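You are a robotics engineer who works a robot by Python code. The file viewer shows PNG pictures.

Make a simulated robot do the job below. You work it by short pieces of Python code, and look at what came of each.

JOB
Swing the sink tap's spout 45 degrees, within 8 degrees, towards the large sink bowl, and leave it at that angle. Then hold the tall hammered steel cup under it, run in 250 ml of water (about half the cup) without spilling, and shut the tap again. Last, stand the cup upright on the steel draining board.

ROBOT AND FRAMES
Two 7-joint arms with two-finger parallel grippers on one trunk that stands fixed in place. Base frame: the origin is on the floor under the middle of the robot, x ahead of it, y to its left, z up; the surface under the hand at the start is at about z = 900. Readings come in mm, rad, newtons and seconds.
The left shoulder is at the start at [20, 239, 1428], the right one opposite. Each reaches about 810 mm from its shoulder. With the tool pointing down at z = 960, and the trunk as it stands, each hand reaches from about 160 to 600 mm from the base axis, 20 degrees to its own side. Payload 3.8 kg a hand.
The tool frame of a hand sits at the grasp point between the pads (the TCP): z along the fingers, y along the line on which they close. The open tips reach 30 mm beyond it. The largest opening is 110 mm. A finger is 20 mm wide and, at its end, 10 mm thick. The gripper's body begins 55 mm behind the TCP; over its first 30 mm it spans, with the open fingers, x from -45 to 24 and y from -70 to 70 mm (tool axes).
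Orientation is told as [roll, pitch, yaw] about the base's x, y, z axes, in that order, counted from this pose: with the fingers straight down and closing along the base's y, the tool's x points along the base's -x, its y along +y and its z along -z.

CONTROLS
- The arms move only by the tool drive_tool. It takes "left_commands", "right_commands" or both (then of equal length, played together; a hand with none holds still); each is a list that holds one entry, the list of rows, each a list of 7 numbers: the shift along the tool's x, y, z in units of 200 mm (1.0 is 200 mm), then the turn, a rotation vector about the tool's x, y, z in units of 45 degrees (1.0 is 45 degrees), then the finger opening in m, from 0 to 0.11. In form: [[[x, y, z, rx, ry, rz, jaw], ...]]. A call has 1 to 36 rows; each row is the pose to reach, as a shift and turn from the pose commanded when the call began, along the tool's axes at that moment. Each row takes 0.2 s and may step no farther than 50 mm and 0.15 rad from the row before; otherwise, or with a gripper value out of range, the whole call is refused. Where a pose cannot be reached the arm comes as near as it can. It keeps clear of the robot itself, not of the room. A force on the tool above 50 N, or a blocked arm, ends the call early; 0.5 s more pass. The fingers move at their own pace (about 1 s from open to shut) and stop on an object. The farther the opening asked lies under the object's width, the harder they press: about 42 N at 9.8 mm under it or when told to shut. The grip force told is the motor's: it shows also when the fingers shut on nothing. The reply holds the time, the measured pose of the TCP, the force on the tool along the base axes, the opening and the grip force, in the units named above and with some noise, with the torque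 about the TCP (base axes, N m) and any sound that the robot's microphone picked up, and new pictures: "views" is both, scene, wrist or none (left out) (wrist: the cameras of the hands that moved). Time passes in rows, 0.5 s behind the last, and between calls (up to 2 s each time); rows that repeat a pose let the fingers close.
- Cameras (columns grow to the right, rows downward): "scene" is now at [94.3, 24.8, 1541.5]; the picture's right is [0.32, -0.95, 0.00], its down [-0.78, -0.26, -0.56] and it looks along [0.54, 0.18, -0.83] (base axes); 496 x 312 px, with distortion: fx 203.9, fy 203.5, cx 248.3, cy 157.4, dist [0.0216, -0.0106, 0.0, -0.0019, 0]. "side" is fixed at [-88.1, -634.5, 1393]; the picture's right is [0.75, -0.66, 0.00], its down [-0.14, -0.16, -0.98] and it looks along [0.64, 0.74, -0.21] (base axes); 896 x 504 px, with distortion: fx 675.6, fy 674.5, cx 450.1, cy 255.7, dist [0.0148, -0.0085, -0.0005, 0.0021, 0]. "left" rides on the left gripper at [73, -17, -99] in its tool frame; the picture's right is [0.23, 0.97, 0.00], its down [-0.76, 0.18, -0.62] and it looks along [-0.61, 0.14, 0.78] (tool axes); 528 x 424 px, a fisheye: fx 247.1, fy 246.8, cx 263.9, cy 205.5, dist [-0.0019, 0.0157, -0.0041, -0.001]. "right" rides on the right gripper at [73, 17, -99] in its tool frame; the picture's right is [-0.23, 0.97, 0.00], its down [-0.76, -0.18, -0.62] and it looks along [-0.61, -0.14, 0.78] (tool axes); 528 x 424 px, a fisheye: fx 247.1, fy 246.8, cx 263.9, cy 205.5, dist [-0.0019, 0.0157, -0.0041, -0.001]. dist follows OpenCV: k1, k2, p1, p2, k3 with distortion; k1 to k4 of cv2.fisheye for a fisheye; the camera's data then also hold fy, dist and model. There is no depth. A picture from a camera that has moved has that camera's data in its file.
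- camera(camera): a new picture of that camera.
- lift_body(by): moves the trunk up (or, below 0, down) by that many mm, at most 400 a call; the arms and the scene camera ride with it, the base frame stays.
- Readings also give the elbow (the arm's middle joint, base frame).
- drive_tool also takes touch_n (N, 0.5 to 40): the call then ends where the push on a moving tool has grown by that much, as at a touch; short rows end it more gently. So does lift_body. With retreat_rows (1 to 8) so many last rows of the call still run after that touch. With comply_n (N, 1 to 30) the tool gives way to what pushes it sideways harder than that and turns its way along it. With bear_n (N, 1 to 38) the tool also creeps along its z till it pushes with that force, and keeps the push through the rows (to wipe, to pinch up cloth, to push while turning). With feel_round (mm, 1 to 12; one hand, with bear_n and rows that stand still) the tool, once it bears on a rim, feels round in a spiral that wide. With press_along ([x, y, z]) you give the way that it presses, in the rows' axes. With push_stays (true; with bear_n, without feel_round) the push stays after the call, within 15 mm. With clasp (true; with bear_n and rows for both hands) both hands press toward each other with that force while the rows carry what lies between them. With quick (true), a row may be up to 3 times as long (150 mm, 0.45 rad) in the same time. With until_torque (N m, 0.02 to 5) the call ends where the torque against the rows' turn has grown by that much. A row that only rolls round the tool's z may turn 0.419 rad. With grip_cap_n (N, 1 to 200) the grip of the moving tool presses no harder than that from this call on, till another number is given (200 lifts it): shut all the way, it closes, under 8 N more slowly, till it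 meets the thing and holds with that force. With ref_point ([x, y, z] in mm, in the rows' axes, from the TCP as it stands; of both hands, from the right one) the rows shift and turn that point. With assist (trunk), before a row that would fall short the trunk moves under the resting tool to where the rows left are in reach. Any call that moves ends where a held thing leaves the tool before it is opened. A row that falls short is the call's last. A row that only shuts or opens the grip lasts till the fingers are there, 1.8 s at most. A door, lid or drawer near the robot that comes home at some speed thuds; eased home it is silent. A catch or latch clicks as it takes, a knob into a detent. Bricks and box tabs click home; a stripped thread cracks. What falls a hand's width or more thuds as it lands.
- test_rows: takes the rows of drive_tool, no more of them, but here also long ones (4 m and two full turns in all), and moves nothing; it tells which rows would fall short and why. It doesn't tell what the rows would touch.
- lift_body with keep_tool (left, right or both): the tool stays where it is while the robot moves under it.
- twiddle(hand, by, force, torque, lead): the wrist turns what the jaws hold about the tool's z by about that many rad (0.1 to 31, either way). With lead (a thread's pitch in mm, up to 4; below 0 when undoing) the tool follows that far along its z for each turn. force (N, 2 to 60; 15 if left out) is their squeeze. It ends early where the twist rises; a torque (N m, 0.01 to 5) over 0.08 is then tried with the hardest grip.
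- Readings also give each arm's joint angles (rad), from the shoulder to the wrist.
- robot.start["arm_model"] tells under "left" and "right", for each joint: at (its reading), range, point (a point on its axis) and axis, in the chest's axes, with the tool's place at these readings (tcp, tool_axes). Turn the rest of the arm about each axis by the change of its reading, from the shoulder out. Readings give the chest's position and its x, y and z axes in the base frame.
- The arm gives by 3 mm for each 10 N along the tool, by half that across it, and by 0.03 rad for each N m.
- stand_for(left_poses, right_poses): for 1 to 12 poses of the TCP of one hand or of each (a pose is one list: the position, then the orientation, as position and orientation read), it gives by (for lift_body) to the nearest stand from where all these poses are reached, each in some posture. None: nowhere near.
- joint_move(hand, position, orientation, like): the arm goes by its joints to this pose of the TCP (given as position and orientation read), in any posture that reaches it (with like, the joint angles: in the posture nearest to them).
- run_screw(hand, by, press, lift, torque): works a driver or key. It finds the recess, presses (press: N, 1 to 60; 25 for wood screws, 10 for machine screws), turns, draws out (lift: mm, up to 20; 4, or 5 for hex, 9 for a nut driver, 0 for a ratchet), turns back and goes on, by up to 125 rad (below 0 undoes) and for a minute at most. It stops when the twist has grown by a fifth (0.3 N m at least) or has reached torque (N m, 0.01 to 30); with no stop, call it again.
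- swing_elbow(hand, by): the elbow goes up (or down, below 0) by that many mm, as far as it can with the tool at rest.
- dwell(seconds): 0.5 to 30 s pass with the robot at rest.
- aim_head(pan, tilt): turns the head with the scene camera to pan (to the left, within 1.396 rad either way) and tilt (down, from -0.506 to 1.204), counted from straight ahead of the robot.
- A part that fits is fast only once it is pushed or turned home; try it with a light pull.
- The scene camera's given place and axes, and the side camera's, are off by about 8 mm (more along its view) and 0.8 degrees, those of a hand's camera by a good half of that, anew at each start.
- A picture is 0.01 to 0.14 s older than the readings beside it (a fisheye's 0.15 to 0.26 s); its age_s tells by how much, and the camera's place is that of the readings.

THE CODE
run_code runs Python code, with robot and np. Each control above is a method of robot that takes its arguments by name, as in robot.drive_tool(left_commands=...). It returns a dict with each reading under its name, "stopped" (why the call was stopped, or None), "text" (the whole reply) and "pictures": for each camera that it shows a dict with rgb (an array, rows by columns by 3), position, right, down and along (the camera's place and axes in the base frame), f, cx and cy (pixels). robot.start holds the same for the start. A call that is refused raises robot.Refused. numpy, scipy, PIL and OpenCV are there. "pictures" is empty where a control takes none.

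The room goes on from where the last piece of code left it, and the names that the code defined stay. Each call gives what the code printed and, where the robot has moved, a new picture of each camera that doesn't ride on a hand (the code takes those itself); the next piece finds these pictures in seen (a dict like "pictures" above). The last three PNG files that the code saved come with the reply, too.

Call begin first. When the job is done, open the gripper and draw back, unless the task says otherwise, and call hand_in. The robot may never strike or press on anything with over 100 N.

Request:
begin()

```text
The code runs in /workdir/runs/start0.
time_s: 0.0
left_position: [332.7, 127.7, 1440.8]
left_orientation: [-0.001, -0.001, 0.004]
left_contact_force: [0.5, -0.3, 0.4]
left_moment: [0.01, 0.0, 0.03]
left_finger_gap: 109.9
left_grip_force: 0.1
left_joint angles: [2.244, 0.644, -1.689, 1.983, 2.178, -1.627, 1.325]
left_elbow: [236.4, 407.4, 1595.5]
right_position: [332.8, -129.3, 1436.4]
right_orientation: [0.001, 0.001, 0.0]
right_contact_force: [-0.3, 0.1, 0.4]
right_moment: [0.0, 0.0, -0.05]
right_finger_gap: 109.7
right_grip_force: 0.0
right_joint angles: [1.812, 0.606, -1.183, 1.998, -1.147, 1.946, -1.628]
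right_elbow: [291.0, -399.9, 1508.9]
trunk travel left (down, up): [-525.0, 45.0]
chest position: [-1.1, 0.1, 1428.8]
chest axes: [[1.0, 0.0, 0.0], [0.0, 1.0, 0.0], [0.0, 0.0, 1.0]]
head pan, tilt: [0.326, 0.97]
at 0 s; pictures: scene, side
```

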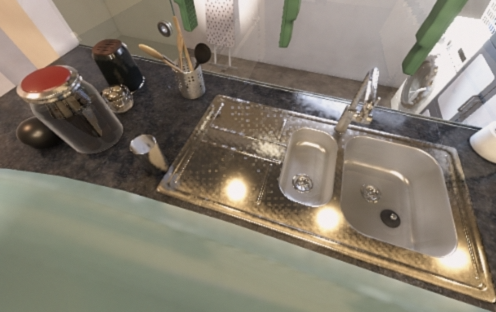

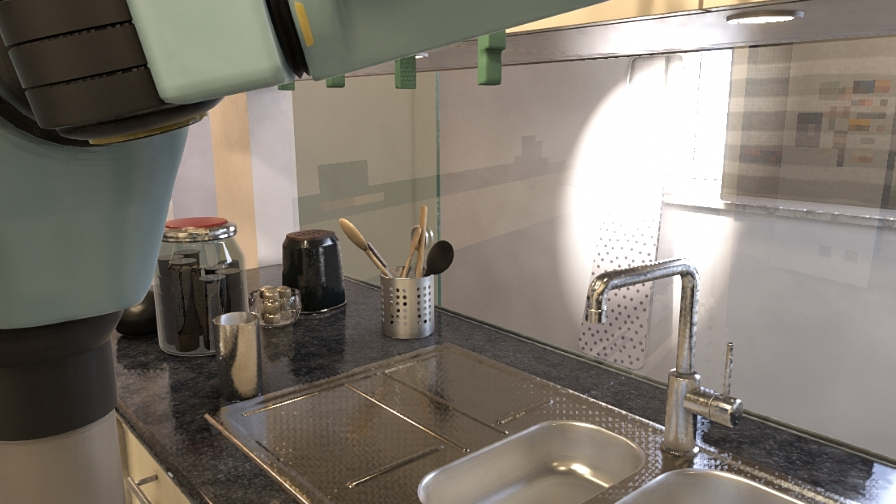

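```python
import numpy as np, cv2
from PIL import Image
print(robot.start.keys())
for k,v in robot.start.items():
    if k not in('pictures','text'): print(k,v)
for k,p in robot.start['pictures'].items():
    print(k,{a:b for a,b in p.items() if a!='rgb'})
def save(p,name,s=1,crop=None):
    im=Image.fromarray(p['rgb'])
    if crop: im=im.crop(crop)
    if s!=1: im=im.resize((int(im.width*s),int(im.height*s)),Image.BICUBIC)
    im.save(name)
L=robot.camera(camera='left');R=robot.camera(camera='right')
print(L['text'])
save(L['pictures']['left'],'l.png',2);save(R['pictures']['right'],'r.png',2)
save(robot.start['pictures']['scene'],'s.png',3)
```

```text
dict_keys(['stopped', 'text', 'time_s', 'left_position', 'left_orientation', 'left_contact_force', 'left_moment', 'left_finger_gap', 'left_grip_force', 'left_joint angles', 'left_elbow', 'right_position', 'right_orientation', 'right_contact_force', 'right_moment', 'right_finger_gap', 'right_grip_force', 'right_joint angles', 'right_elbow', 'trunk travel left (down, up)', 'chest position', 'chest axes', 'head pan, tilt', 'pictures', 'arm_model'])
stopped None
time_s 0.0
left_position [332.7, 127.7, 1440.8]
left_orientation [-0.001, -0.001, 0.004]
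left_contact_force [0.5, -0.3, 0.4]
left_moment [0.01, 0.0, 0.03]
left_finger_gap 109.9
left_grip_force 0.1
left_joint angles [2.244, 0.644, -1.689, 1.983, 2.178, -1.627, 1.325]
left_elbow [236.4, 407.4, 1595.5]
right_position [332.8, -129.3, 1436.4]
right_orientation [0.001, 0.001, 0.0]
right_contact_force [-0.3, 0.1, 0.4]
right_moment [0.0, 0.0, -0.05]
right_finger_gap 109.7
right_grip_force 0.0
right_joint angles [1.812, 0.606, -1.183, 1.998, -1.147, 1.946, -1.628]
right_elbow [291.0, -399.9, 1508.9]
trunk travel left (down, up) [-525.0, 45.0]
chest position [-1.1, 0.1, 1428.8]
chest axes [[1.0, 0.0, 0.0], [0.0, 1.0, 0.0], [0.0, 0.0, 1.0]]
head pan, tilt [0.326, 0.97]
arm_model {'left': {'at': [2.24484, 0.64403, -1.68878, 1.98182, 2.17852, -1.62577, 1.32505], 'range': [[-1.15192, 2.96706], [-0.40143, 2.56563], [-2.56563, 2.56563], [0.03491, 2.51327], [-2.86234, 2.86234], [-2.00713, 2.00713], [-3.00197, 3.00197]], 'point': [[20.0, 169.8, 0.0], [20.0, 238.8, 0.0], [80.4, 296.9, 48.3], [237.4, 408.9, 169.2], [284.0, 323.6, 191.5], [333.5, 127.7, 203.1], [333.5, 127.6, 148.1]], 'axis': [[0.0, -1.0, 0.0], [-0.6242, 0.0, 0.7813], [-0.6248, -0.6004, -0.4992], [0.5646, 0.0942, -0.8199], [-0.2447, 0.9679, -0.0574], [-0.9695, -0.2451, 0.0006], [0.0, 0.0024, 1.0]], 'slides': [False, False, False, False, False, False, False], 'tcp': [333.5, 127.3, 13.1], 'tool_axes': [[-1.0, -0.0019, 0.0], [-0.0019, 1.0, -0.0024], [0.0, -0.0024, -1.0]]}, 'right': {'at': [1.81183, 0.60493, -1.18351, 1.99788, -1.14686, 1.94674, -1.62787], 'range': [[-1.15192, 2.96706], [-0.40143, 2.56563], [-2.56563, 2.56563], [0.03491, 2.51327], [-2.86234, 2.86234], [-2.00713, 2.00713], [-3.00197, 3.00197]], 'point': [[20.0, -169.8, 0.0], [20.0, -238.8, 0.0], [97.3, -293.8, 19.0], [290.0, -399.6, 77.9], [321.6, -317.2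, 124.1], [332.3, -129.2, 198.4], [332.3, -129.2, 143.4]], 'axis': [[0.0, -1.0, 0.0], [0.2387, 0.0, -0.9711], [0.7987, -0.5688, 0.1963], [-0.4296, -0.3106, 0.8479], [0.0526, 0.9288, 0.3669], [-0.9984, 0.0565, 0.0], [0.0, -0.0002, -1.0]], 'slides': [False, False, False, False, False, False, False], 'tcp': [332.3, -129.3, 8.4], 'tool_axes': [[-1.0, -0.0006, 0.0], [-0.0006, 1.0, -0.0002], [0.0, -0.0002, -1.0]]}}
scene {'position': array([  94.3,   24.8, 1541.5]), 'right': array([ 0.3205, -0.9472,  0.    ]), 'down': array([-0.7816, -0.2645, -0.5649]), 'along': array([ 0.5351,  0.1811, -0.8251]), 'f': 203.9, 'cx': 248.3, 'cy': 157.4, 'fy': 203.5, 'dist': array([ 0.0216, -0.0106,  0.    , -0.0019,  0.    ]), 'model': 'radial', 'age_s': 0.024}
right {'position': array([ 258.9, -111.8, 1534.6]), 'right': array([ 2.259e-01,  9.742e-01, -5.000e-04]), 'down': array([ 0.7621, -0.1764,  0.6229]), 'along': array([ 0.6068, -0.1411, -0.7822]), 'f': 247.1, 'cx': 263.9, 'cy': 205.5, 'fy': 246.8, 'dist': array([-0.0019,  0.0157, -0.0041, -0.001 ]), 'model': 'fisheye', 'age_s': 0.235}
left {'position': array([ 260.3,  110.7, 1539.4]), 'right': array([-0.229 ,  0.9734, -0.0019]), 'down': array([0.7607, 0.1802, 0.6236]), 'along': array([ 0.6073,  0.1415, -0.7817]), 'f': 247.1, 'cx': 263.9, 'cy': 205.5, 'fy': 246.8, 'dist': array([-0.0019,  0.0157, -0.0041, -0.001 ]), 'model': 'fisheye', 'age_s': 0.235}
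side {'position': array([ -88.1, -634.5, 1393. ]), 'right': array([ 0.7543, -0.6565,  0.    ]), 'down': array([-0.1411, -0.1621, -0.9766]), 'along': array([ 0.6412,  0.7367, -0.2149]), 'f': 675.6, 'cx': 450.1, 'cy': 255.7, 'fy': 674.5, 'dist': array([ 0.0148, -0.0085, -0.0005,  0.0021,  0.    ]), 'model': 'radial', 'age_s': 0.13}
taken
at 0 s; pictures: l.png, r.png, s.png
```

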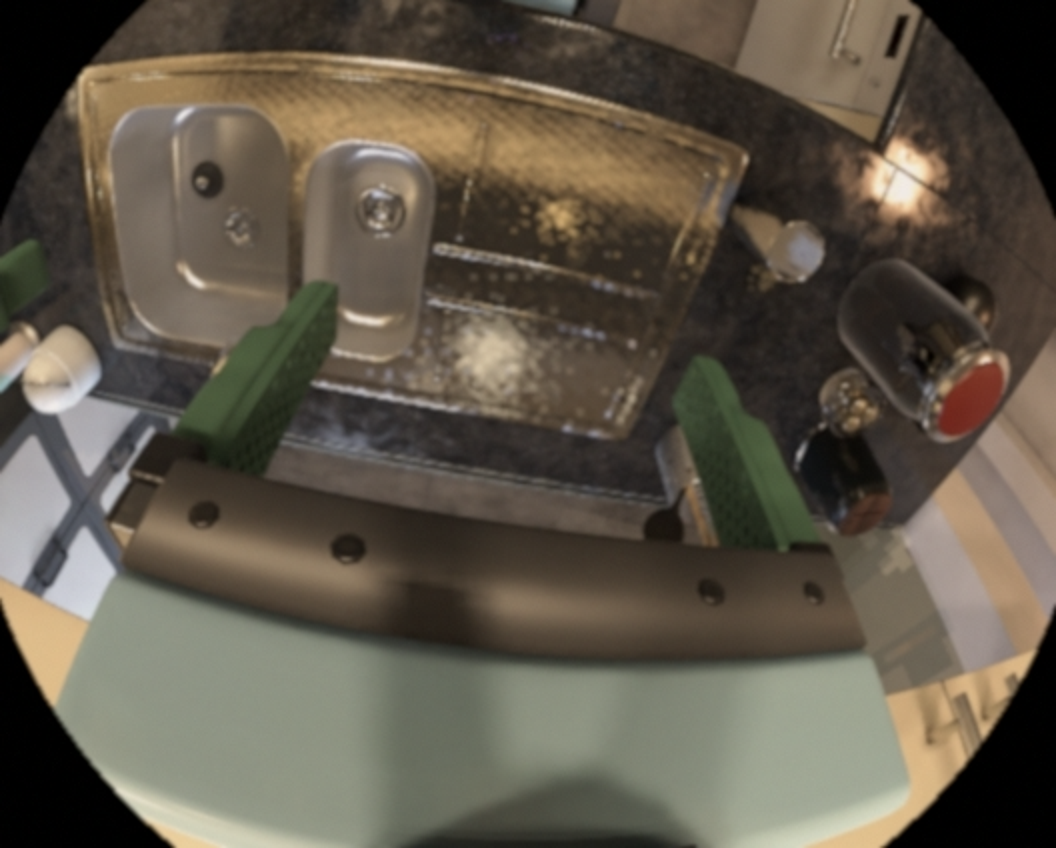

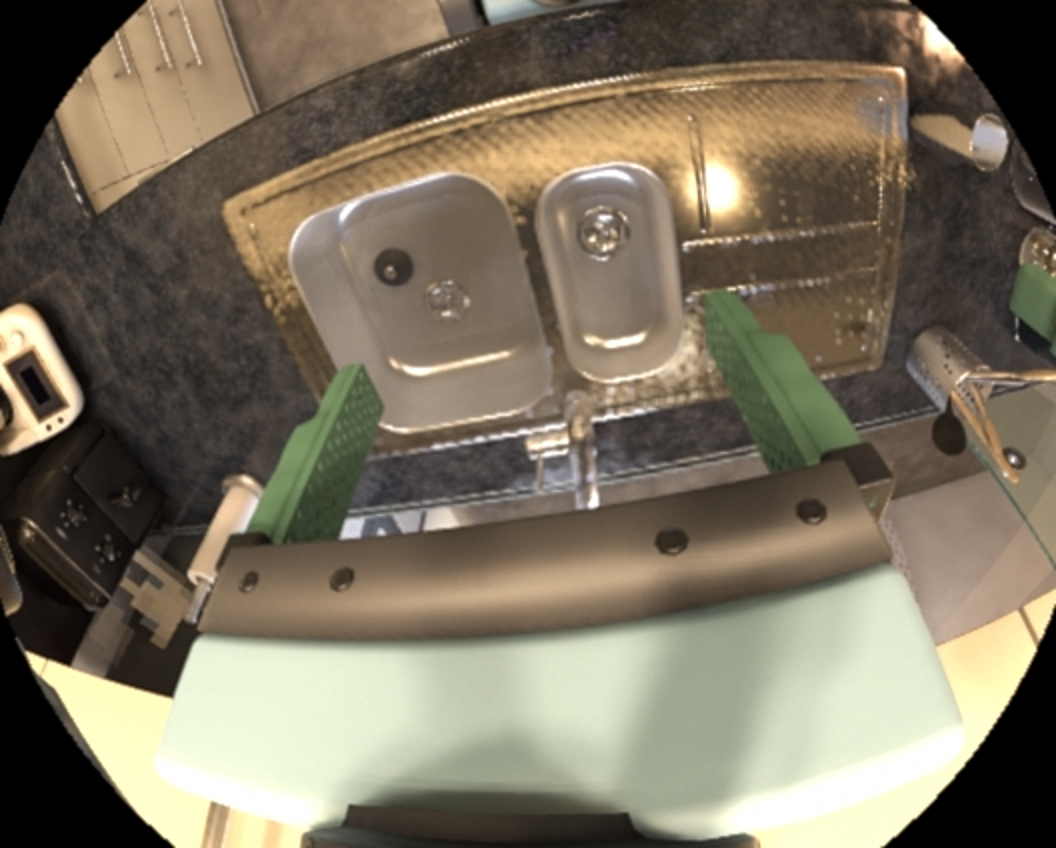

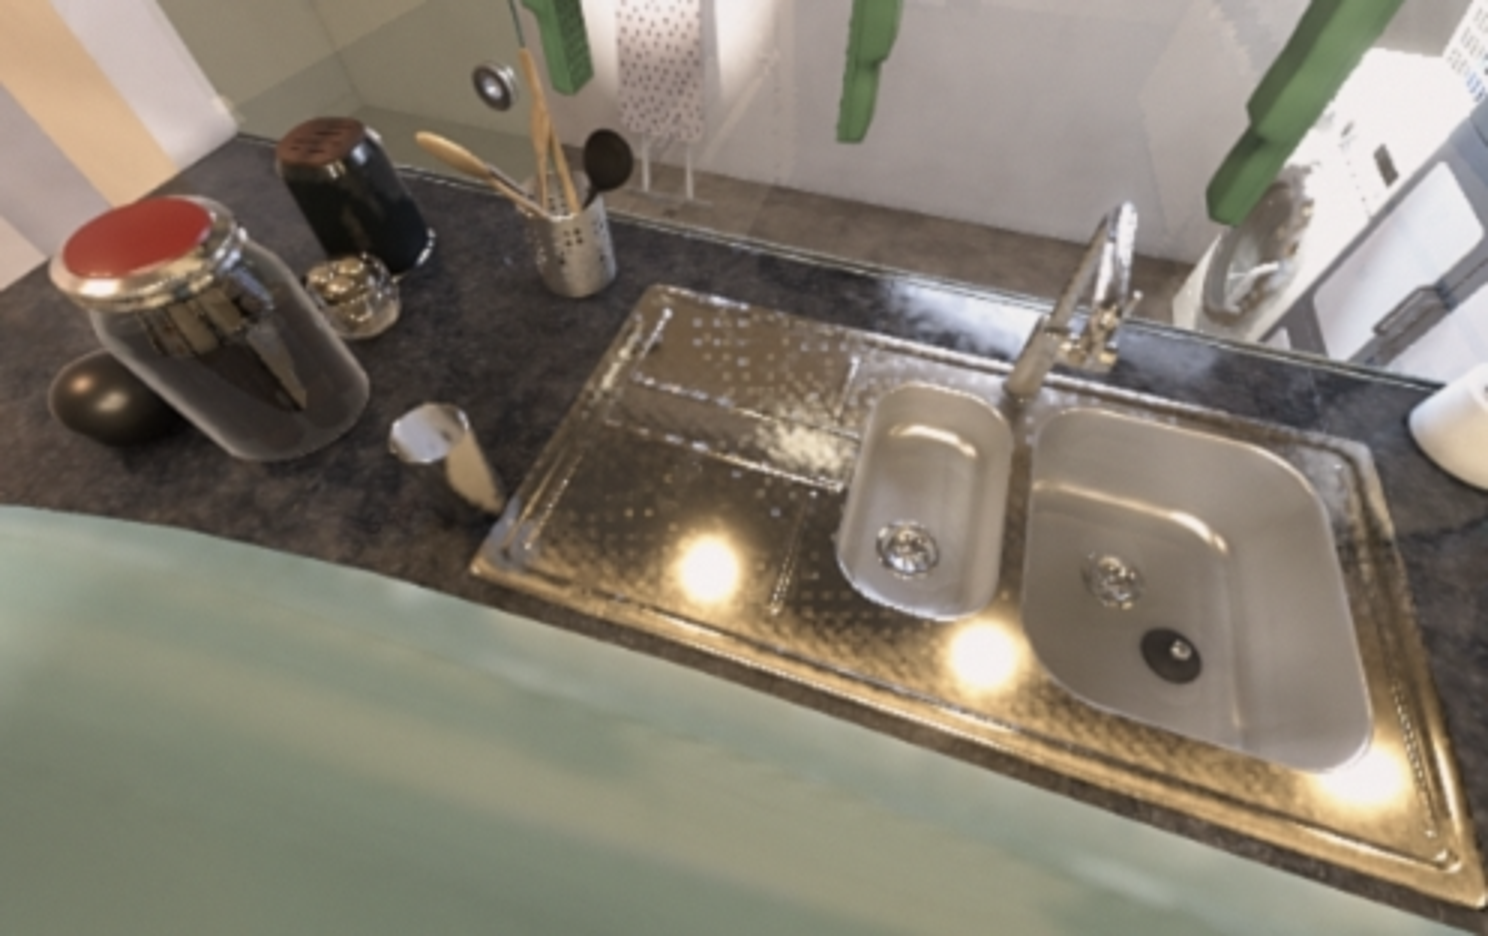

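```python
from scipy.spatial.transform import Rotation as Rot
def ray(p,u,v):
    K=np.array([[p['f'],0,p['cx']],[0,p['fy'],p['cy']],[0,0,1.]])
    pt=np.array([[[u,v]]],float)
    if p['model']=='fisheye':
        xd=(u-p['cx'])/p['f'];yd=(v-p['cy'])/p['fy'];td=np.hypot(xd,yd);t=td;k=p['dist']
        for i in range(20): t=td/(1+k[0]*t**2+k[1]*t**4+k[2]*t**6+k[3]*t**8)
        s=np.sin(t)/max(td,1e-9)
        d=np.array([xd*s,yd*s,np.cos(t)])
    else:
        x,y=cv2.undistortPoints(pt,K,np.array(p['dist'],float))[0,0];d=np.array([x,y,1.])
    w=d[0]*np.array(p['right'])+d[1]*np.array(p['down'])+d[2]*np.array(p['along'])
    return np.array(p['position'],float),w/np.linalg.norm(w)
def proj(p,X):
    X=np.array(X,float)-p['position']
    x,y,z=X@p['right'],X@p['down'],X@p['along']
    k=p['dist']
    if p['model']=='fisheye':
        r=np.hypot(x,y);t=np.arctan2(r,z);td=t*(1+k[0]*t**2+k[1]*t**4+k[2]*t**6+k[3]*t**8)
        return np.array([p['cx']+p['f']*td*x/max(r,1e-9),p['cy']+p['fy']*td*y/max(r,1e-9)])
    x/=z;y/=z;r2=x*x+y*y;rad=1+k[0]*r2+k[1]*r2*r2+k[4]*r2**3
    xd=x*rad+2*k[2]*x*y+k[3]*(r2+2*x*x);yd=y*rad+k[2]*(r2+2*y*y)+2*k[3]*x*y
    return np.array([p['cx']+p['f']*xd,p['cy']+p['fy']*yd])
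def onz(p,u,v,z):
    o,d=ray(p,u,v);return o+d*(z-o[2])/d[2]
def tri(obs):
    A=np.zeros((3,3));b=np.zeros(3);rs=[]
    for p,u,v in obs:
        o,d=ray(p,u,v);M=np.eye(3)-np.outer(d,d);A+=M;b+=M@o;rs.append((o,M))
    X=np.linalg.solve(A,b)
    return X.round(1),[round(float(np.linalg.norm(M@(X-o))),1) for o,M in rs]
np.set_printoptions(suppress=True,precision=3,linewidth=150)
S0=robot.start['pictures']
save(S0['side'],'a.png',4,(560,240,780,470))
save(S0['scene'],'b.png',10,(315,55,405,145))
save(S0['side'],'c.png',5,(180,280,330,430))
sc,sd,lf,rt=S0['scene'],S0['side'],S0['left'],S0['right']
print('base',tri([(sd,681,449),(sc,339,130),(rt,289,200)]))
print('cuptop',tri([(sd,236,319),(sc,143,144),(lf,399,125),(rt,494,70)]))
print('corner',tri([(sd,205,415),(sc,157,190),(lf,374,77),(rt,453,33)]))
print('corner2',tri([(sd,447,343),(sc,218,94),(lf,313,219),(rt,441,185)]))
print('levertop',tri([(sd,730,344),(sc,379,98),(rt,269,245)]))
```

```text
base (array([ 774. , -152.2,  886.3]), [12.8, 3.3, 15.7])
cuptop (array([ 354.7,  449.1, 1042. ]), [10.7, 8.1, 9.0, 3.7])
corner (array([276.1, 410.6, 904.2]), [10.3, 5.7, 8.2, 7.5])
corner2 (array([798.7, 415.2, 901.7]), [13.8, 10.2, 18.6, 12.0])
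levertop (array([ 770.9, -219. , 1073. ]), [6.9, 4.7, 10.8])
at 0 s; pictures: a.png, b.png, c.png
```

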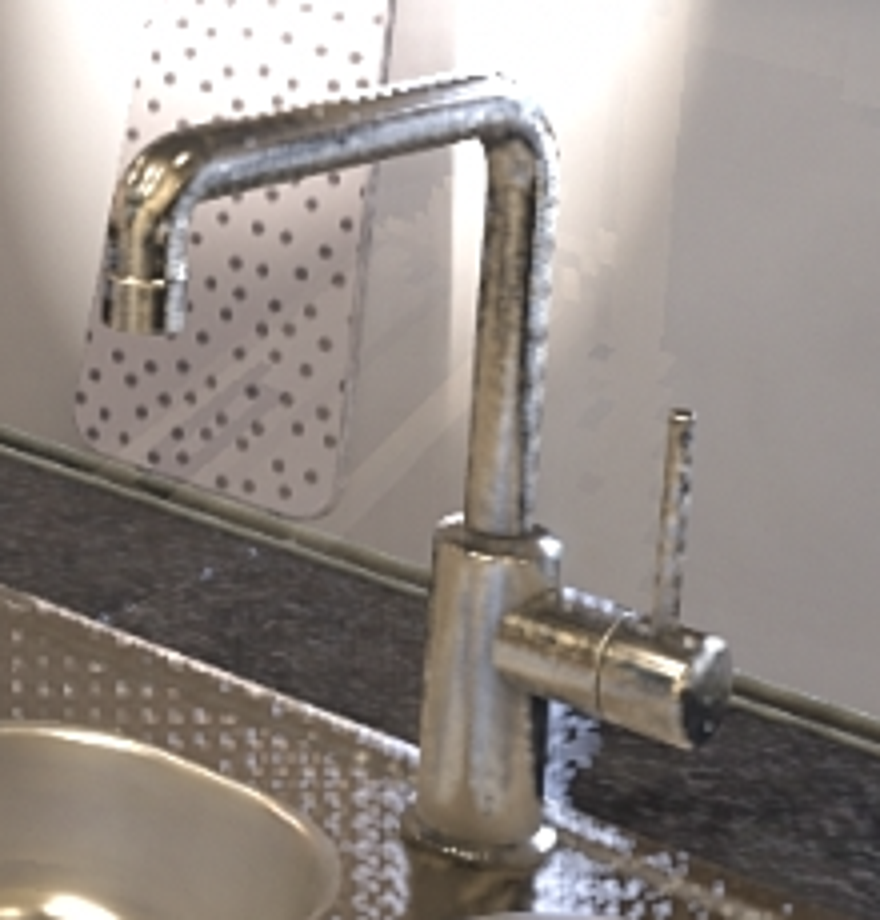

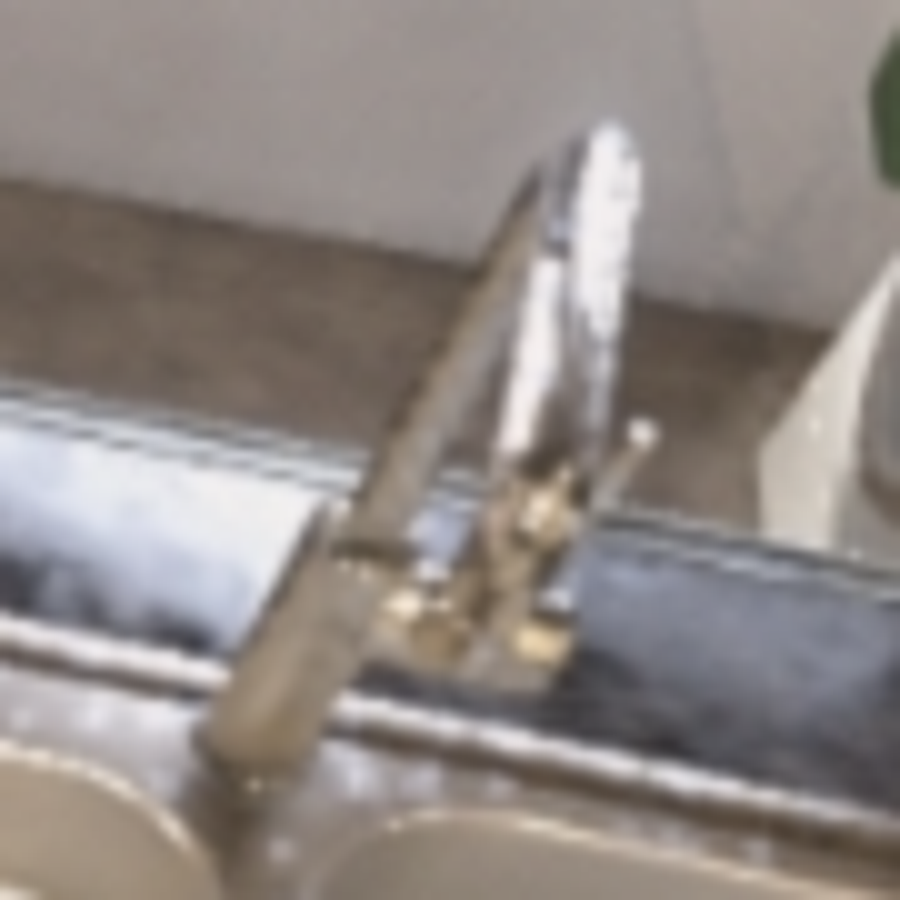

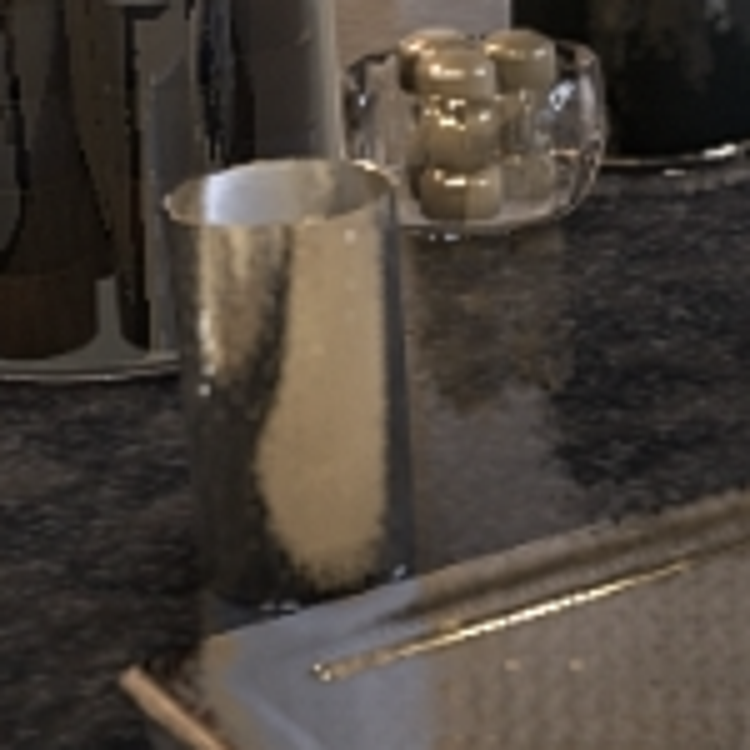

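```python
r=robot.aim_head(pan=-0.2,tilt=0.65);h1=r['pictures']['scene'];save(h1,'a.png',3)
r=robot.aim_head(pan=-0.2,tilt=0.1);h2=r['pictures']['scene'];save(h2,'b.png',2)
r=robot.aim_head(pan=0.9,tilt=0.8);h3=r['pictures']['scene'];save(h3,'c.png',3)
print(r['text'])
```

```text
time_s: 4.5
left_position: [332.7, 127.7, 1440.8]
left_orientation: [-0.001, -0.001, 0.004]
left_contact_force: [0.0, 0.0, -0.2]
left_moment: [0.01, -0.01, 0.0]
left_finger_gap: 109.9
left_grip_force: 0.1
left_joint angles: [2.244, 0.644, -1.689, 1.983, 2.178, -1.627, 1.325]
left_elbow: [236.4, 407.4, 1595.5]
right_position: [332.8, -129.3, 1436.4]
right_orientation: [0.001, 0.001, 0.0]
right_contact_force: [-0.6, 0.6, 0.3]
right_moment: [0.03, 0.0, 0.0]
right_finger_gap: 109.7
right_grip_force: 0.0
right_joint angles: [1.812, 0.606, -1.183, 1.998, -1.147, 1.946, -1.628]
right_elbow: [291.0, -399.9, 1508.9]
trunk travel left (down, up): [-525.0, 45.0]
chest position: [-1.1, 0.1, 1428.8]
chest axes: [[1.0, 0.0, 0.0], [0.0, 1.0, 0.0], [0.0, 0.0, 1.0]]
head pan, tilt: [0.902, 0.799]
at 4 s; pictures: scene, side, a.png, b.png, c.png
```

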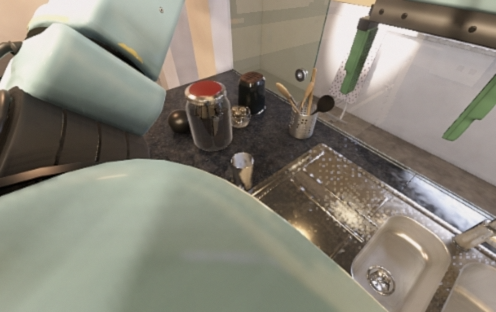

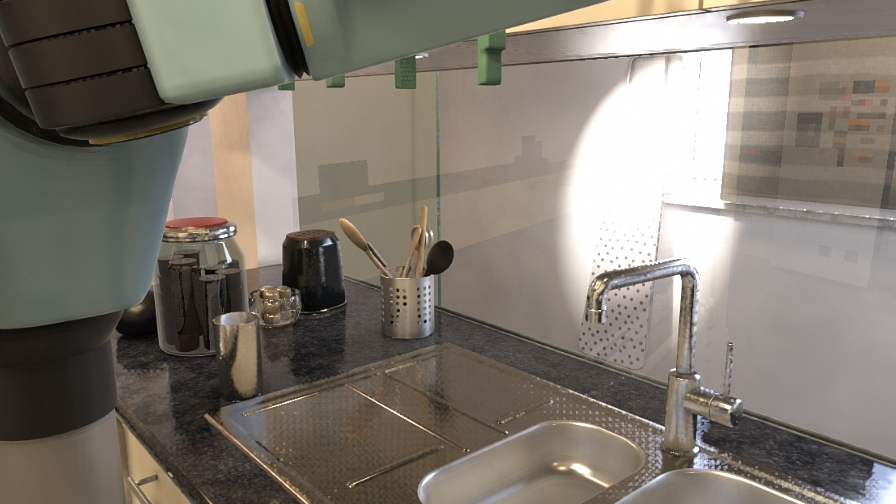

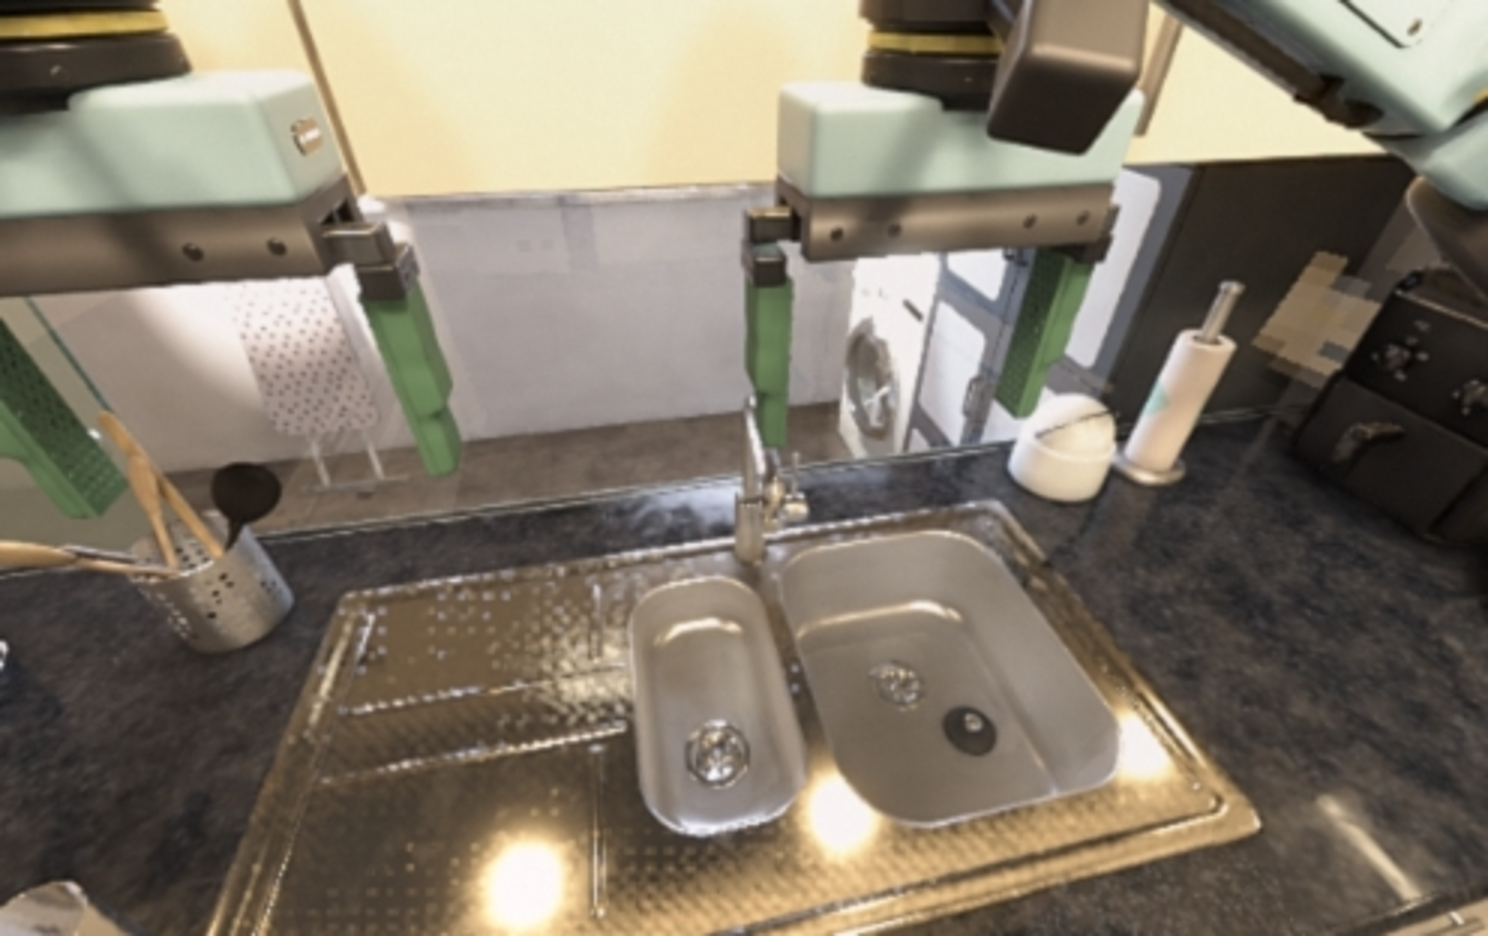

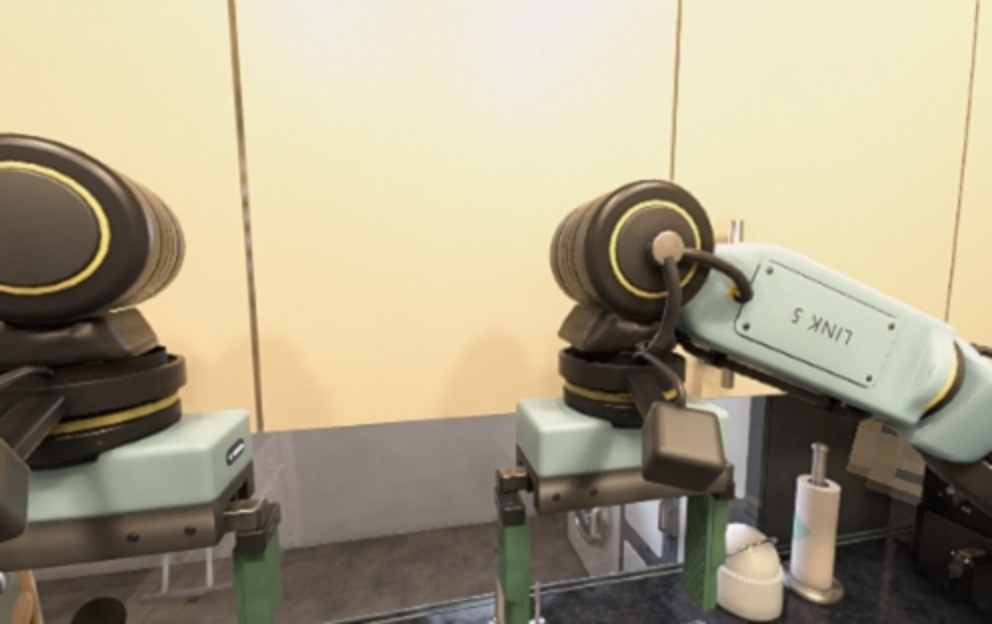

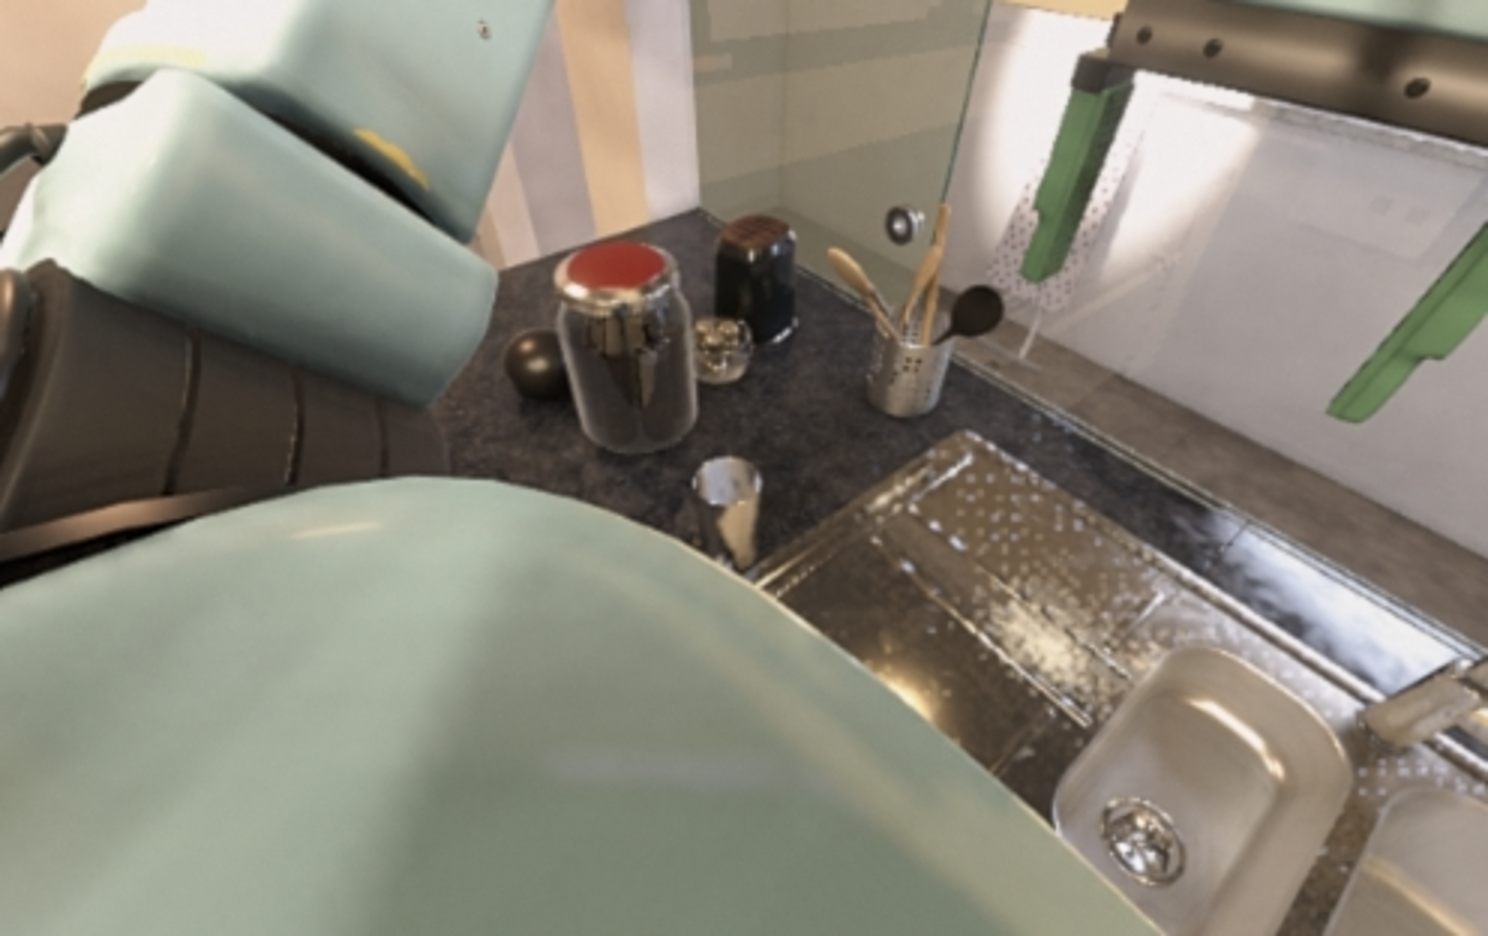

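```python
def xz(p,u,v):
    o,d=ray(p,u,v);return o[[0,2]],d[[0,2]]
def inter(a,b):
    t=np.linalg.solve(np.c_[a[1],-b[1]],b[0]-a[0]);return a[0]+t[0]*a[1]
print('cab edge',inter(xz(h1,200,64),xz(sd,700,8)),inter(xz(h2,200,211),xz(sd,620,20)))
print('back edge',onz(h1,200,165,900),onz(sd,600,363,900),onz(sd,800,432,900))
print('front edge',onz(sd,160,463,900),onz(rt,200,31,900),onz(lf,350,35,900))
for nm,uv in dict(bl=(780,570),br=(960,535),fr=(1115,770),fl=(880,815),drain=(897,685),sl=(632,610),sf=(700,832),sr=(800,770),c1=(342,597),c2=(1000,503),c3=(1257,825),tapb=(750,555)).items():
    print(nm,onz(h1,uv[0]/3,uv[1]/3,903))
print('spout tip',tri([(sd,596,322),(sc,364.5,116),(h1,256,171)]))
print('riser top',tri([(sd,688,264),(sc,375.5,68),(h1,250,134)]))
print('lever top',tri([(sd,730,343),(sc,379.3,98.5),(h1,265.3,152)]))
print('jar',tri([(sd,196,222),(sc,46,78),(lf,487,197),(h3,206,88)]))
AM=robot.start['arm_model']
def fk(hand,q,chest):
    m=AM[hand];T=np.eye(4);pts=[];axs=[]
    for i in range(7):
        p=np.array(m['point'][i]);a=np.array(m['axis'][i]);a=a/np.linalg.norm(a)
        pts.append(T[:3,:3]@p+T[:3,3]+chest);axs.append(T[:3,:3]@a)
        Ri=Rot.from_rotvec(a*(q[i]-m['at'][i])).as_matrix()
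        Ti=np.eye(4);Ti[:3,:3]=Ri;Ti[:3,3]=p-Ri@p;T=T@Ti
    return T[:3,:3]@np.array(m['tcp'])+T[:3,3]+chest, T[:3,:3]@np.array(m['tool_axes']).T, np.array(pts)
for h in('left','right'):
    P=np.array(AM[h]['point']+[AM[h]['tcp']]);print(np.linalg.norm(np.diff(P,axis=0),axis=1),np.linalg.norm(P[3]-P[1]),np.linalg.norm(P[5]-P[3]))
    print(fk(h,np.zeros(7),np.zeros(3)))
```

```text
cab edge [ 513.786 1480.958] [ 522.074 1479.756]
back edge [961.944  62.692 900.   ] [958.797 119.178 900.   ] [ 955.421 -259.113  900.   ]
front edge [174.287 293.341 900.   ] [ 195.293 -254.567  900.   ] [186.411 309.308 900.   ]
bl [ 726.156 -196.624  903.   ]
br [ 743.078 -494.406  903.   ]
fr [ 364.482 -482.851  903.   ]
fl [ 370.883 -213.818  903.   ]
drain [ 509.908 -290.794  903.   ]
sl [693.862  22.559 903.   ]
sf [391.931 -29.57  903.   ]
sr [ 432.229 -145.403  903.   ]
c1 [800.221 419.008 903.   ]
c2 [ 802.337 -597.498  903.   ]
c3 [ 285.891 -586.97   903.   ]
tapb [ 765.643 -159.377  903.   ]
spout tip (array([ 590.2, -143.2, 1134.7]), [8.6, 5.5, 5.1])
riser top (array([ 764.9, -157.7, 1177.9]), [1.1, 2.4, 3.4])
lever top (array([ 773.1, -222.9, 1076.5]), [2.2, 2.6, 2.2])
jar (array([ 404.7,  741.6, 1171.1]), [14.4, 8.6, 16.1, 10.4])
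[ 69.     96.73  227.618  99.724 202.39   55.    135.   ] 323.76752462222026 299.09506849829535
(array([  20.069,  238.797, -810.051]), array([[-1.,  0., -0.],
       [ 0.,  1.,  0.],
       [ 0.,  0., -1.]]), array([[  20.   ,  169.8  ,    0.   ],
       [  20.   ,  238.8  ,    0.   ],
       [  20.039,  238.826,  -96.73 ],
       [  49.65 ,  238.753, -322.413],
       [  20.106,  238.761, -417.661],
       [  20.108,  238.747, -620.051],
       [  20.074,  238.76 , -675.051]]))
[ 69.     96.754 227.588  99.613 202.433  55.    135.   ] 323.7669686672808 299.04130149529516
(array([  20.058, -238.916, -809.983]), array([[-1., -0., -0.],
       [-0.,  1., -0.],
       [ 0., -0., -1.]]), array([[  20.   , -169.8  ,    0.   ],
       [  20.   , -238.8  ,    0.   ],
       [  19.999, -238.77 ,  -96.754],
       [  49.612, -238.817, -322.407],
       [  20.11 , -238.835, -417.551],
       [  20.081, -238.811, -619.983],
       [  20.066, -238.821, -674.983]]))
at 4 s; pictures: none, as the robot has not moved
```

```python
def onx(p,u,v,x):
    o,d=ray(p,u,v);return o+d*(x-o[0])/d[0]
T=np.array([332.8,-129.3,1436.4])
for nm,uv,x in [('boxBL',(815,197),309),('boxBR',(1118,183),309),('boxTL',(818,95),309),('boxTR',(1142,92),309),('railBL',(805,258),309),('railBR',(1105,240),309),('wristL',(862,70),333),('camBL',(990,137),259),('camBR',(1085,150),259)]:
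    print(nm,onx(h1,uv[0]/3,uv[1]/3,x)-T)
for nm,uv,x in [('flL',(560,365),333),('flR',(690,365),333),('j6top',(650,181),290),('j6L',(583,250),290),('j6R',(713,250),290),('camTL',(648,403),245),('camTR',(722,412),245),('camB',(690,488),255)]:
    print(nm,onx(h2,uv[0]/2,uv[1]/2,x)-T)
R0=np.diag([-1.,1,-1])
def Rof(rpy): return Rot.from_euler('xyz',rpy).as_matrix()@R0
def rpyof(R): return Rot.from_matrix(R@R0.T).as_euler('xyz')
def Rdir(az,el,roll):
    # fingers point to azimuth az (deg, left +), el below level (deg); roll 0: camera on top
    a,e=np.radians([az,el]);z=np.array([np.cos(a)*np.cos(e),np.sin(a)*np.cos(e),-np.sin(e)])
    x=np.array([np.cos(a)*np.sin(e),np.sin(a)*np.sin(e),np.cos(e)]);y=np.cross(z,x)
    return np.c_[x,y,z]@Rot.from_euler('z',roll,degrees=True).as_matrix()
for az in (-30,-40,-50):
  for roll in (0,180):
    print('L',az,roll,robot.stand_for(left_poses=[[625,-258,1020,*rpyof(Rdir(az,5,roll))]])['text'])
for az in (30,36,42):
  for roll in (0,90,180,-90):
    print('R',az,roll,robot.stand_for(right_poses=[[758,-237,1060,*rpyof(Rdir(az,5,roll))]])['text'])
```

```text
boxBL [-23.8    48.446  85.634]
boxBR [-23.8   -57.915  84.874]
boxTL [-23.8    49.498 112.525]
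boxTR [-23.8   -55.369 111.061]
railBL [-23.8    50.518  67.061]
railBR [-23.8   -60.615  65.996]
wristL [  0.2    28.084 116.414]
camBL [-73.8    23.281 108.656]
camBR [-73.8    -2.507 105.049]
flL [  0.2    29.733 138.089]
flR [  0.2   -51.921 134.474]
j6top [-42.8     5.236 229.538]
j6L [-42.8    36.076 199.031]
j6R [-42.8   -28.384 199.682]
camTL [-87.8    30.511 144.401]
camTR [-87.8     1.105 139.249]
camB [-77.8     4.864 105.691]
L -30 0 by: None
L -30 180 by: None
L -40 0 by: None
L -40 180 by: None
L -50 0 by: None
L -50 180 by: None
R 30 0 by: -300.0
R 30 90 by: -300.0
R 30 180 by: -300.0
R 30 -90 by: -300.0
R 36 0 by: None
R 36 90 by: None
R 36 180 by: None
R 36 -90 by: None
R 42 0 by: None
R 42 90 by: None
R 42 180 by: None
R 42 -90 by: None
at 4 s; pictures: scene, side
```

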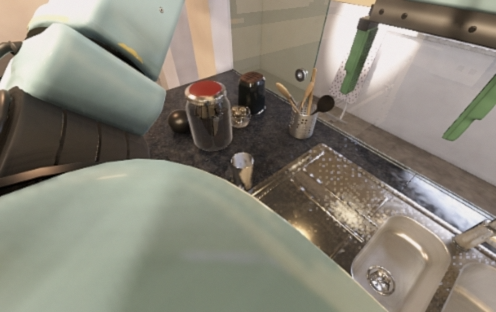

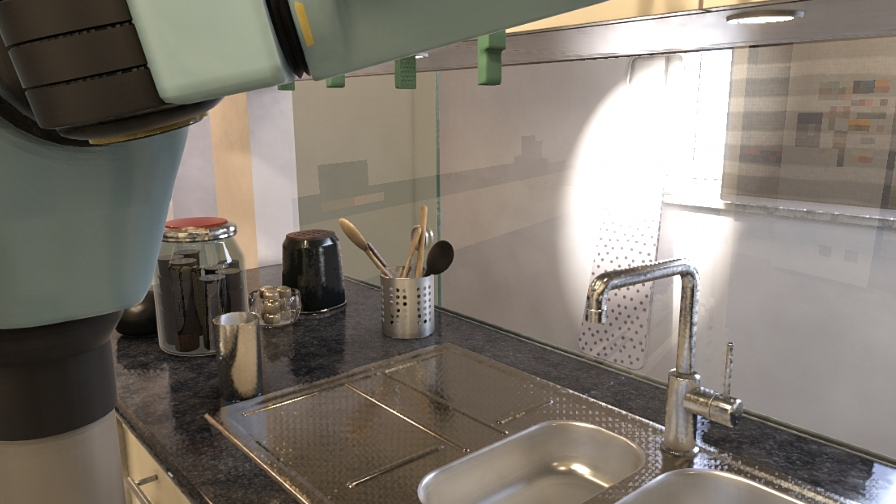

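```python
from scipy.optimize import least_squares, minimize
import time
def maxreach(target,zs=0):
    h='left';rg=np.array(AM[h]['range']);best=None
    for s in range(6):
        rng=np.random.default_rng(s);q0=np.array([1.5,-0.3,rng.uniform(-2,2),0.5,0,0,0])
        f=lambda q: np.r_[fk(h,q,np.array([-1,0,target[2]+zs]))[0]-target]
        r=least_squares(f,q0,bounds=(rg[:,0]+.02,rg[:,1]-.02))
        if best is None or r.cost<best.cost-1e-6:best=r
    p,R,pts=fk(h,best.x,np.array([-1,0,target[2]+zs]))
    return np.linalg.norm(best.fun).round(1),best.x,p,R[:,2],pts[3]
for zs in(0,80,160):
  print(zs,maxreach(np.array([641,-281,1030.]),zs))
t=time.time()
for tgt in [(615,-245),(605,-235),(595,-220),(580,-200)]:
  for az in (-45,-52,-60):
    print(tgt,az,robot.stand_for(left_poses=[[*tgt,1040,*rpyof(Rdir(az,5,0))]])['text'])
print(time.time()-t)
```

```text
0 (np.float64(10.9), array([ 1.571, -0.381, -1.57 ,  0.557,  0.003, -0.099,  0.615]), array([ 633.705, -272.862, 1030.   ]), array([ 0.667, -0.745, -0.   ]), array([ 307.232,   91.327, 1029.946]))
80 (np.float64(14.4), array([ 1.443, -0.381, -1.57 ,  0.55 ,  0.003, -0.099,  1.43 ]), array([ 631.411, -270.378, 1031.233]), array([ 0.667, -0.74 , -0.086]), array([ 304.87 ,   91.327, 1073.178]))
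160 (np.float64(24.7), array([ 1.319, -0.381, -1.57 ,  0.528,  0.002, -0.099,  2.342]), array([ 624.539, -263.124, 1034.234]), array([ 0.667, -0.725, -0.172]), array([ 298.131,   91.327, 1118.143]))
(615, -245) -45 by: -300.0
(615, -245) -52 by: -300.0
(615, -245) -60 by: None
(605, -235) -45 by: -300.0
(605, -235) -52 by: -300.0
(605, -235) -60 by: -300.0
(595, -220) -45 by: -300.0
(595, -220) -52 by: -300.0
(595, -220) -60 by: -300.0
(580, -200) -45 by: -300.0
(580, -200) -52 by: -300.0
(580, -200) -60 by: -300.0
1.8361120223999023
at 4 s; pictures: scene, side
```

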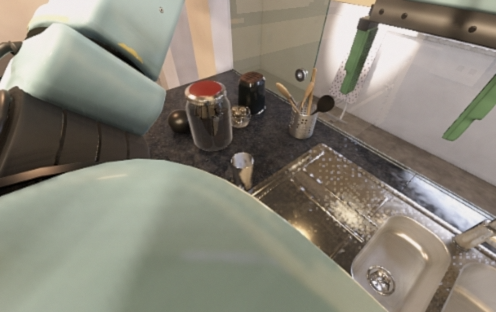

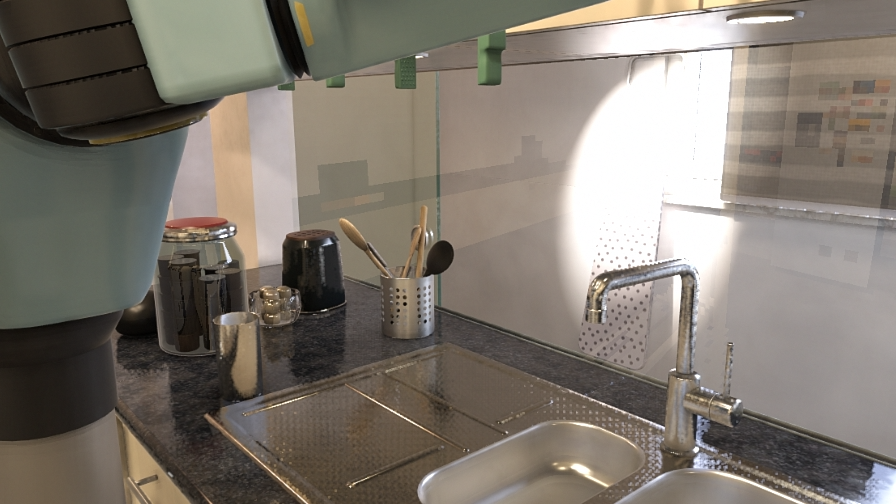

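```python
ST={}
def upd(r):
    ST.update({k:v for k,v in r.items() if k not in('pictures',)});return r
def pose(h): return np.array(ST[h+'_position']),Rof(ST[h+'_orientation'])
def brief(h):
    p,R=pose(h);z=R[:,2]
    print(h,'t',ST['time_s'],'p',p,'az/el',np.degrees([np.arctan2(z[1],z[0]),-np.arcsin(z[2])]).round(1),'x',R[:,0].round(2),'F',ST[h+'_contact_force'],'M',ST[h+'_moment'],'gap',ST[h+'_finger_gap'],'gf',ST[h+'_grip_force'],'elb',ST[h+'_elbow'],'q',ST[h+'_joint angles'],'chest',ST['chest position'][2],'STOP',ST['stopped'])
JAW={'left':0.11,'right':0.11}
def rows_for(h,wps,step=25,rstep=0.08,jaw=None):
    p0,Rr=pose(h);rows=[];pa,Ra=p0,Rr
    j=JAW[h] if jaw is None else jaw
    for pb,Rb in wps:
        pb=np.array(pb,float);Rb=Ra if Rb is None else Rb
        rv=Rot.from_matrix(Ra.T@Rb).as_rotvec()
        n=max(1,int(np.ceil(max(np.linalg.norm(pb-pa)/step,np.linalg.norm(rv)/rstep))))
        for i in range(1,n+1):
            p=pa+(pb-pa)*i/n;R=Ra@Rot.from_rotvec(rv*i/n).as_matrix()
            rows.append([*(Rr.T@(p-p0)/200),*(Rot.from_matrix(Rr.T@R).as_rotvec()/(np.pi/4)),j])
        pa,Ra=pb,Rb
    return [[float(x) for x in r] for r in rows]
def extra(r):
    keys=('time_s','left_','right_','trunk travel','chest ','head pan')
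    ex=[l for l in r['text'].split('\n') if not l.startswith(keys)]
    if ex: print('  >>',ex)
def go(h,wps,step=25,rstep=0.08,jaw=None,hold=0,**kw):
    rows=rows_for(h,wps,step,rstep,jaw);rows+= [rows[-1]]*hold
    assert len(rows)<=36,len(rows)
    if jaw is not None: JAW[h]=jaw
    r=upd(robot.drive_tool(**{h+'_commands':[rows]},**kw));brief(h);extra(r);return r
def test(h,wps):
    print(robot.test_rows(**{h+'_commands':[rows_for(h,wps,45,0.14)]})['text'])
def grip(h,j,n=1,**kw):
    JAW[h]=j
    r=upd(robot.drive_tool(**{h+'_commands':[[[0,0,0,0,0,0,j]]*n]},**kw));brief(h);extra(r);return r
def cam(c): return robot.camera(camera=c)['pictures'][c]
def ik(h,p,R,cz,q0,elb=None,w=0.02):
    rg=np.array(AM[h]['range']);ch=np.array([-1.1,0,cz]);q0=np.clip(np.array(q0,float),rg[:,0]+.03,rg[:,1]-.03)
    def f(q):
        pp,RR,pts=fk(h,q,ch)
        e=np.r_[pp-p,200*Rot.from_matrix(RR@R.T).as_rotvec(),0.3*(q-q0)]
        if elb is not None: e=np.r_[e,w*(pts[3][2]-elb)]
        return e
    r=least_squares(f,q0,bounds=(rg[:,0]+.02,rg[:,1]-.02));pp,RR,pts=fk(h,r.x,ch)
    return r.x,round(float(np.linalg.norm(r.fun[:6])),2),pts[3].round(0),pts[5].round(0)
r=upd(robot.lift_body(by=-200));brief('left');brief('right');extra(r)
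cz=ST['chest position'][2]
for q0 in ([0.8,0.5,-0.8,1.5,-1,0.5,-1.5],[0.8,0.5,-0.8,1.5,1,-0.5,1.5],[0.8,0.5,-0.8,1.5,-1,0.5,1.5],[0.8,0.5,-0.8,1.5,1,-0.5,-1.5],ST['right_joint angles']):
    print(ik('right',np.array([480,-300,1200]),Rdir(25,0,0),cz,q0,elb=1180))
```

```text
left t 7.5 p [ 333.4  126.9 1243.9] az/el [-44.8  89.9] x [-1. -0. -0.] F [0.6, -1.2, -0.6] M [0.01, 0.0, -0.02] gap 109.9 gf 0.0 elb [233.5, 409.9, 1398.9] q [2.246, 0.644, -1.691, 1.984, 2.178, -1.623, 1.325] chest 1229.9 STOP None
right t 7.5 p [ 331.3 -129.6 1236.3] az/el [135.1  89.9] x [-1. -0.  0.] F [-0.5, -0.9, 0.0] M [0.02, -0.01, 0.0] gap 109.7 gf 0.0 elb [290.1, -399.4, 1306.2] q [1.81, 0.606, -1.185, 1.998, -1.148, 1.944, -1.628] chest 1229.9 STOP None
(array([ 0.251,  1.352, -0.244,  2.244, -2.842,  0.312,  1.094]), 0.02, array([  66., -552., 1163.]), array([ 308., -380., 1200.]))
(array([ 1.401,  1.506, -1.503,  2.243,  2.842,  0.312,  1.809]), 0.08, array([  69., -559., 1223.]), array([ 308., -380., 1200.]))
(array([ 0.251,  1.352, -0.244,  2.244, -2.842,  0.312,  1.094]), 0.02, array([  66., -552., 1163.]), array([ 308., -380., 1200.]))
(array([ 0.342,  1.407, -0.366,  2.244,  0.133, -0.299, -1.848]), 0.0, array([  66., -555., 1180.]), array([ 308., -380., 1200.]))
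(array([ 0.251,  1.352, -0.244,  2.244, -2.842,  0.312,  1.094]), 0.02, array([  66., -552., 1163.]), array([ 308., -380., 1200.]))
at 8 s; pictures: scene, side
```

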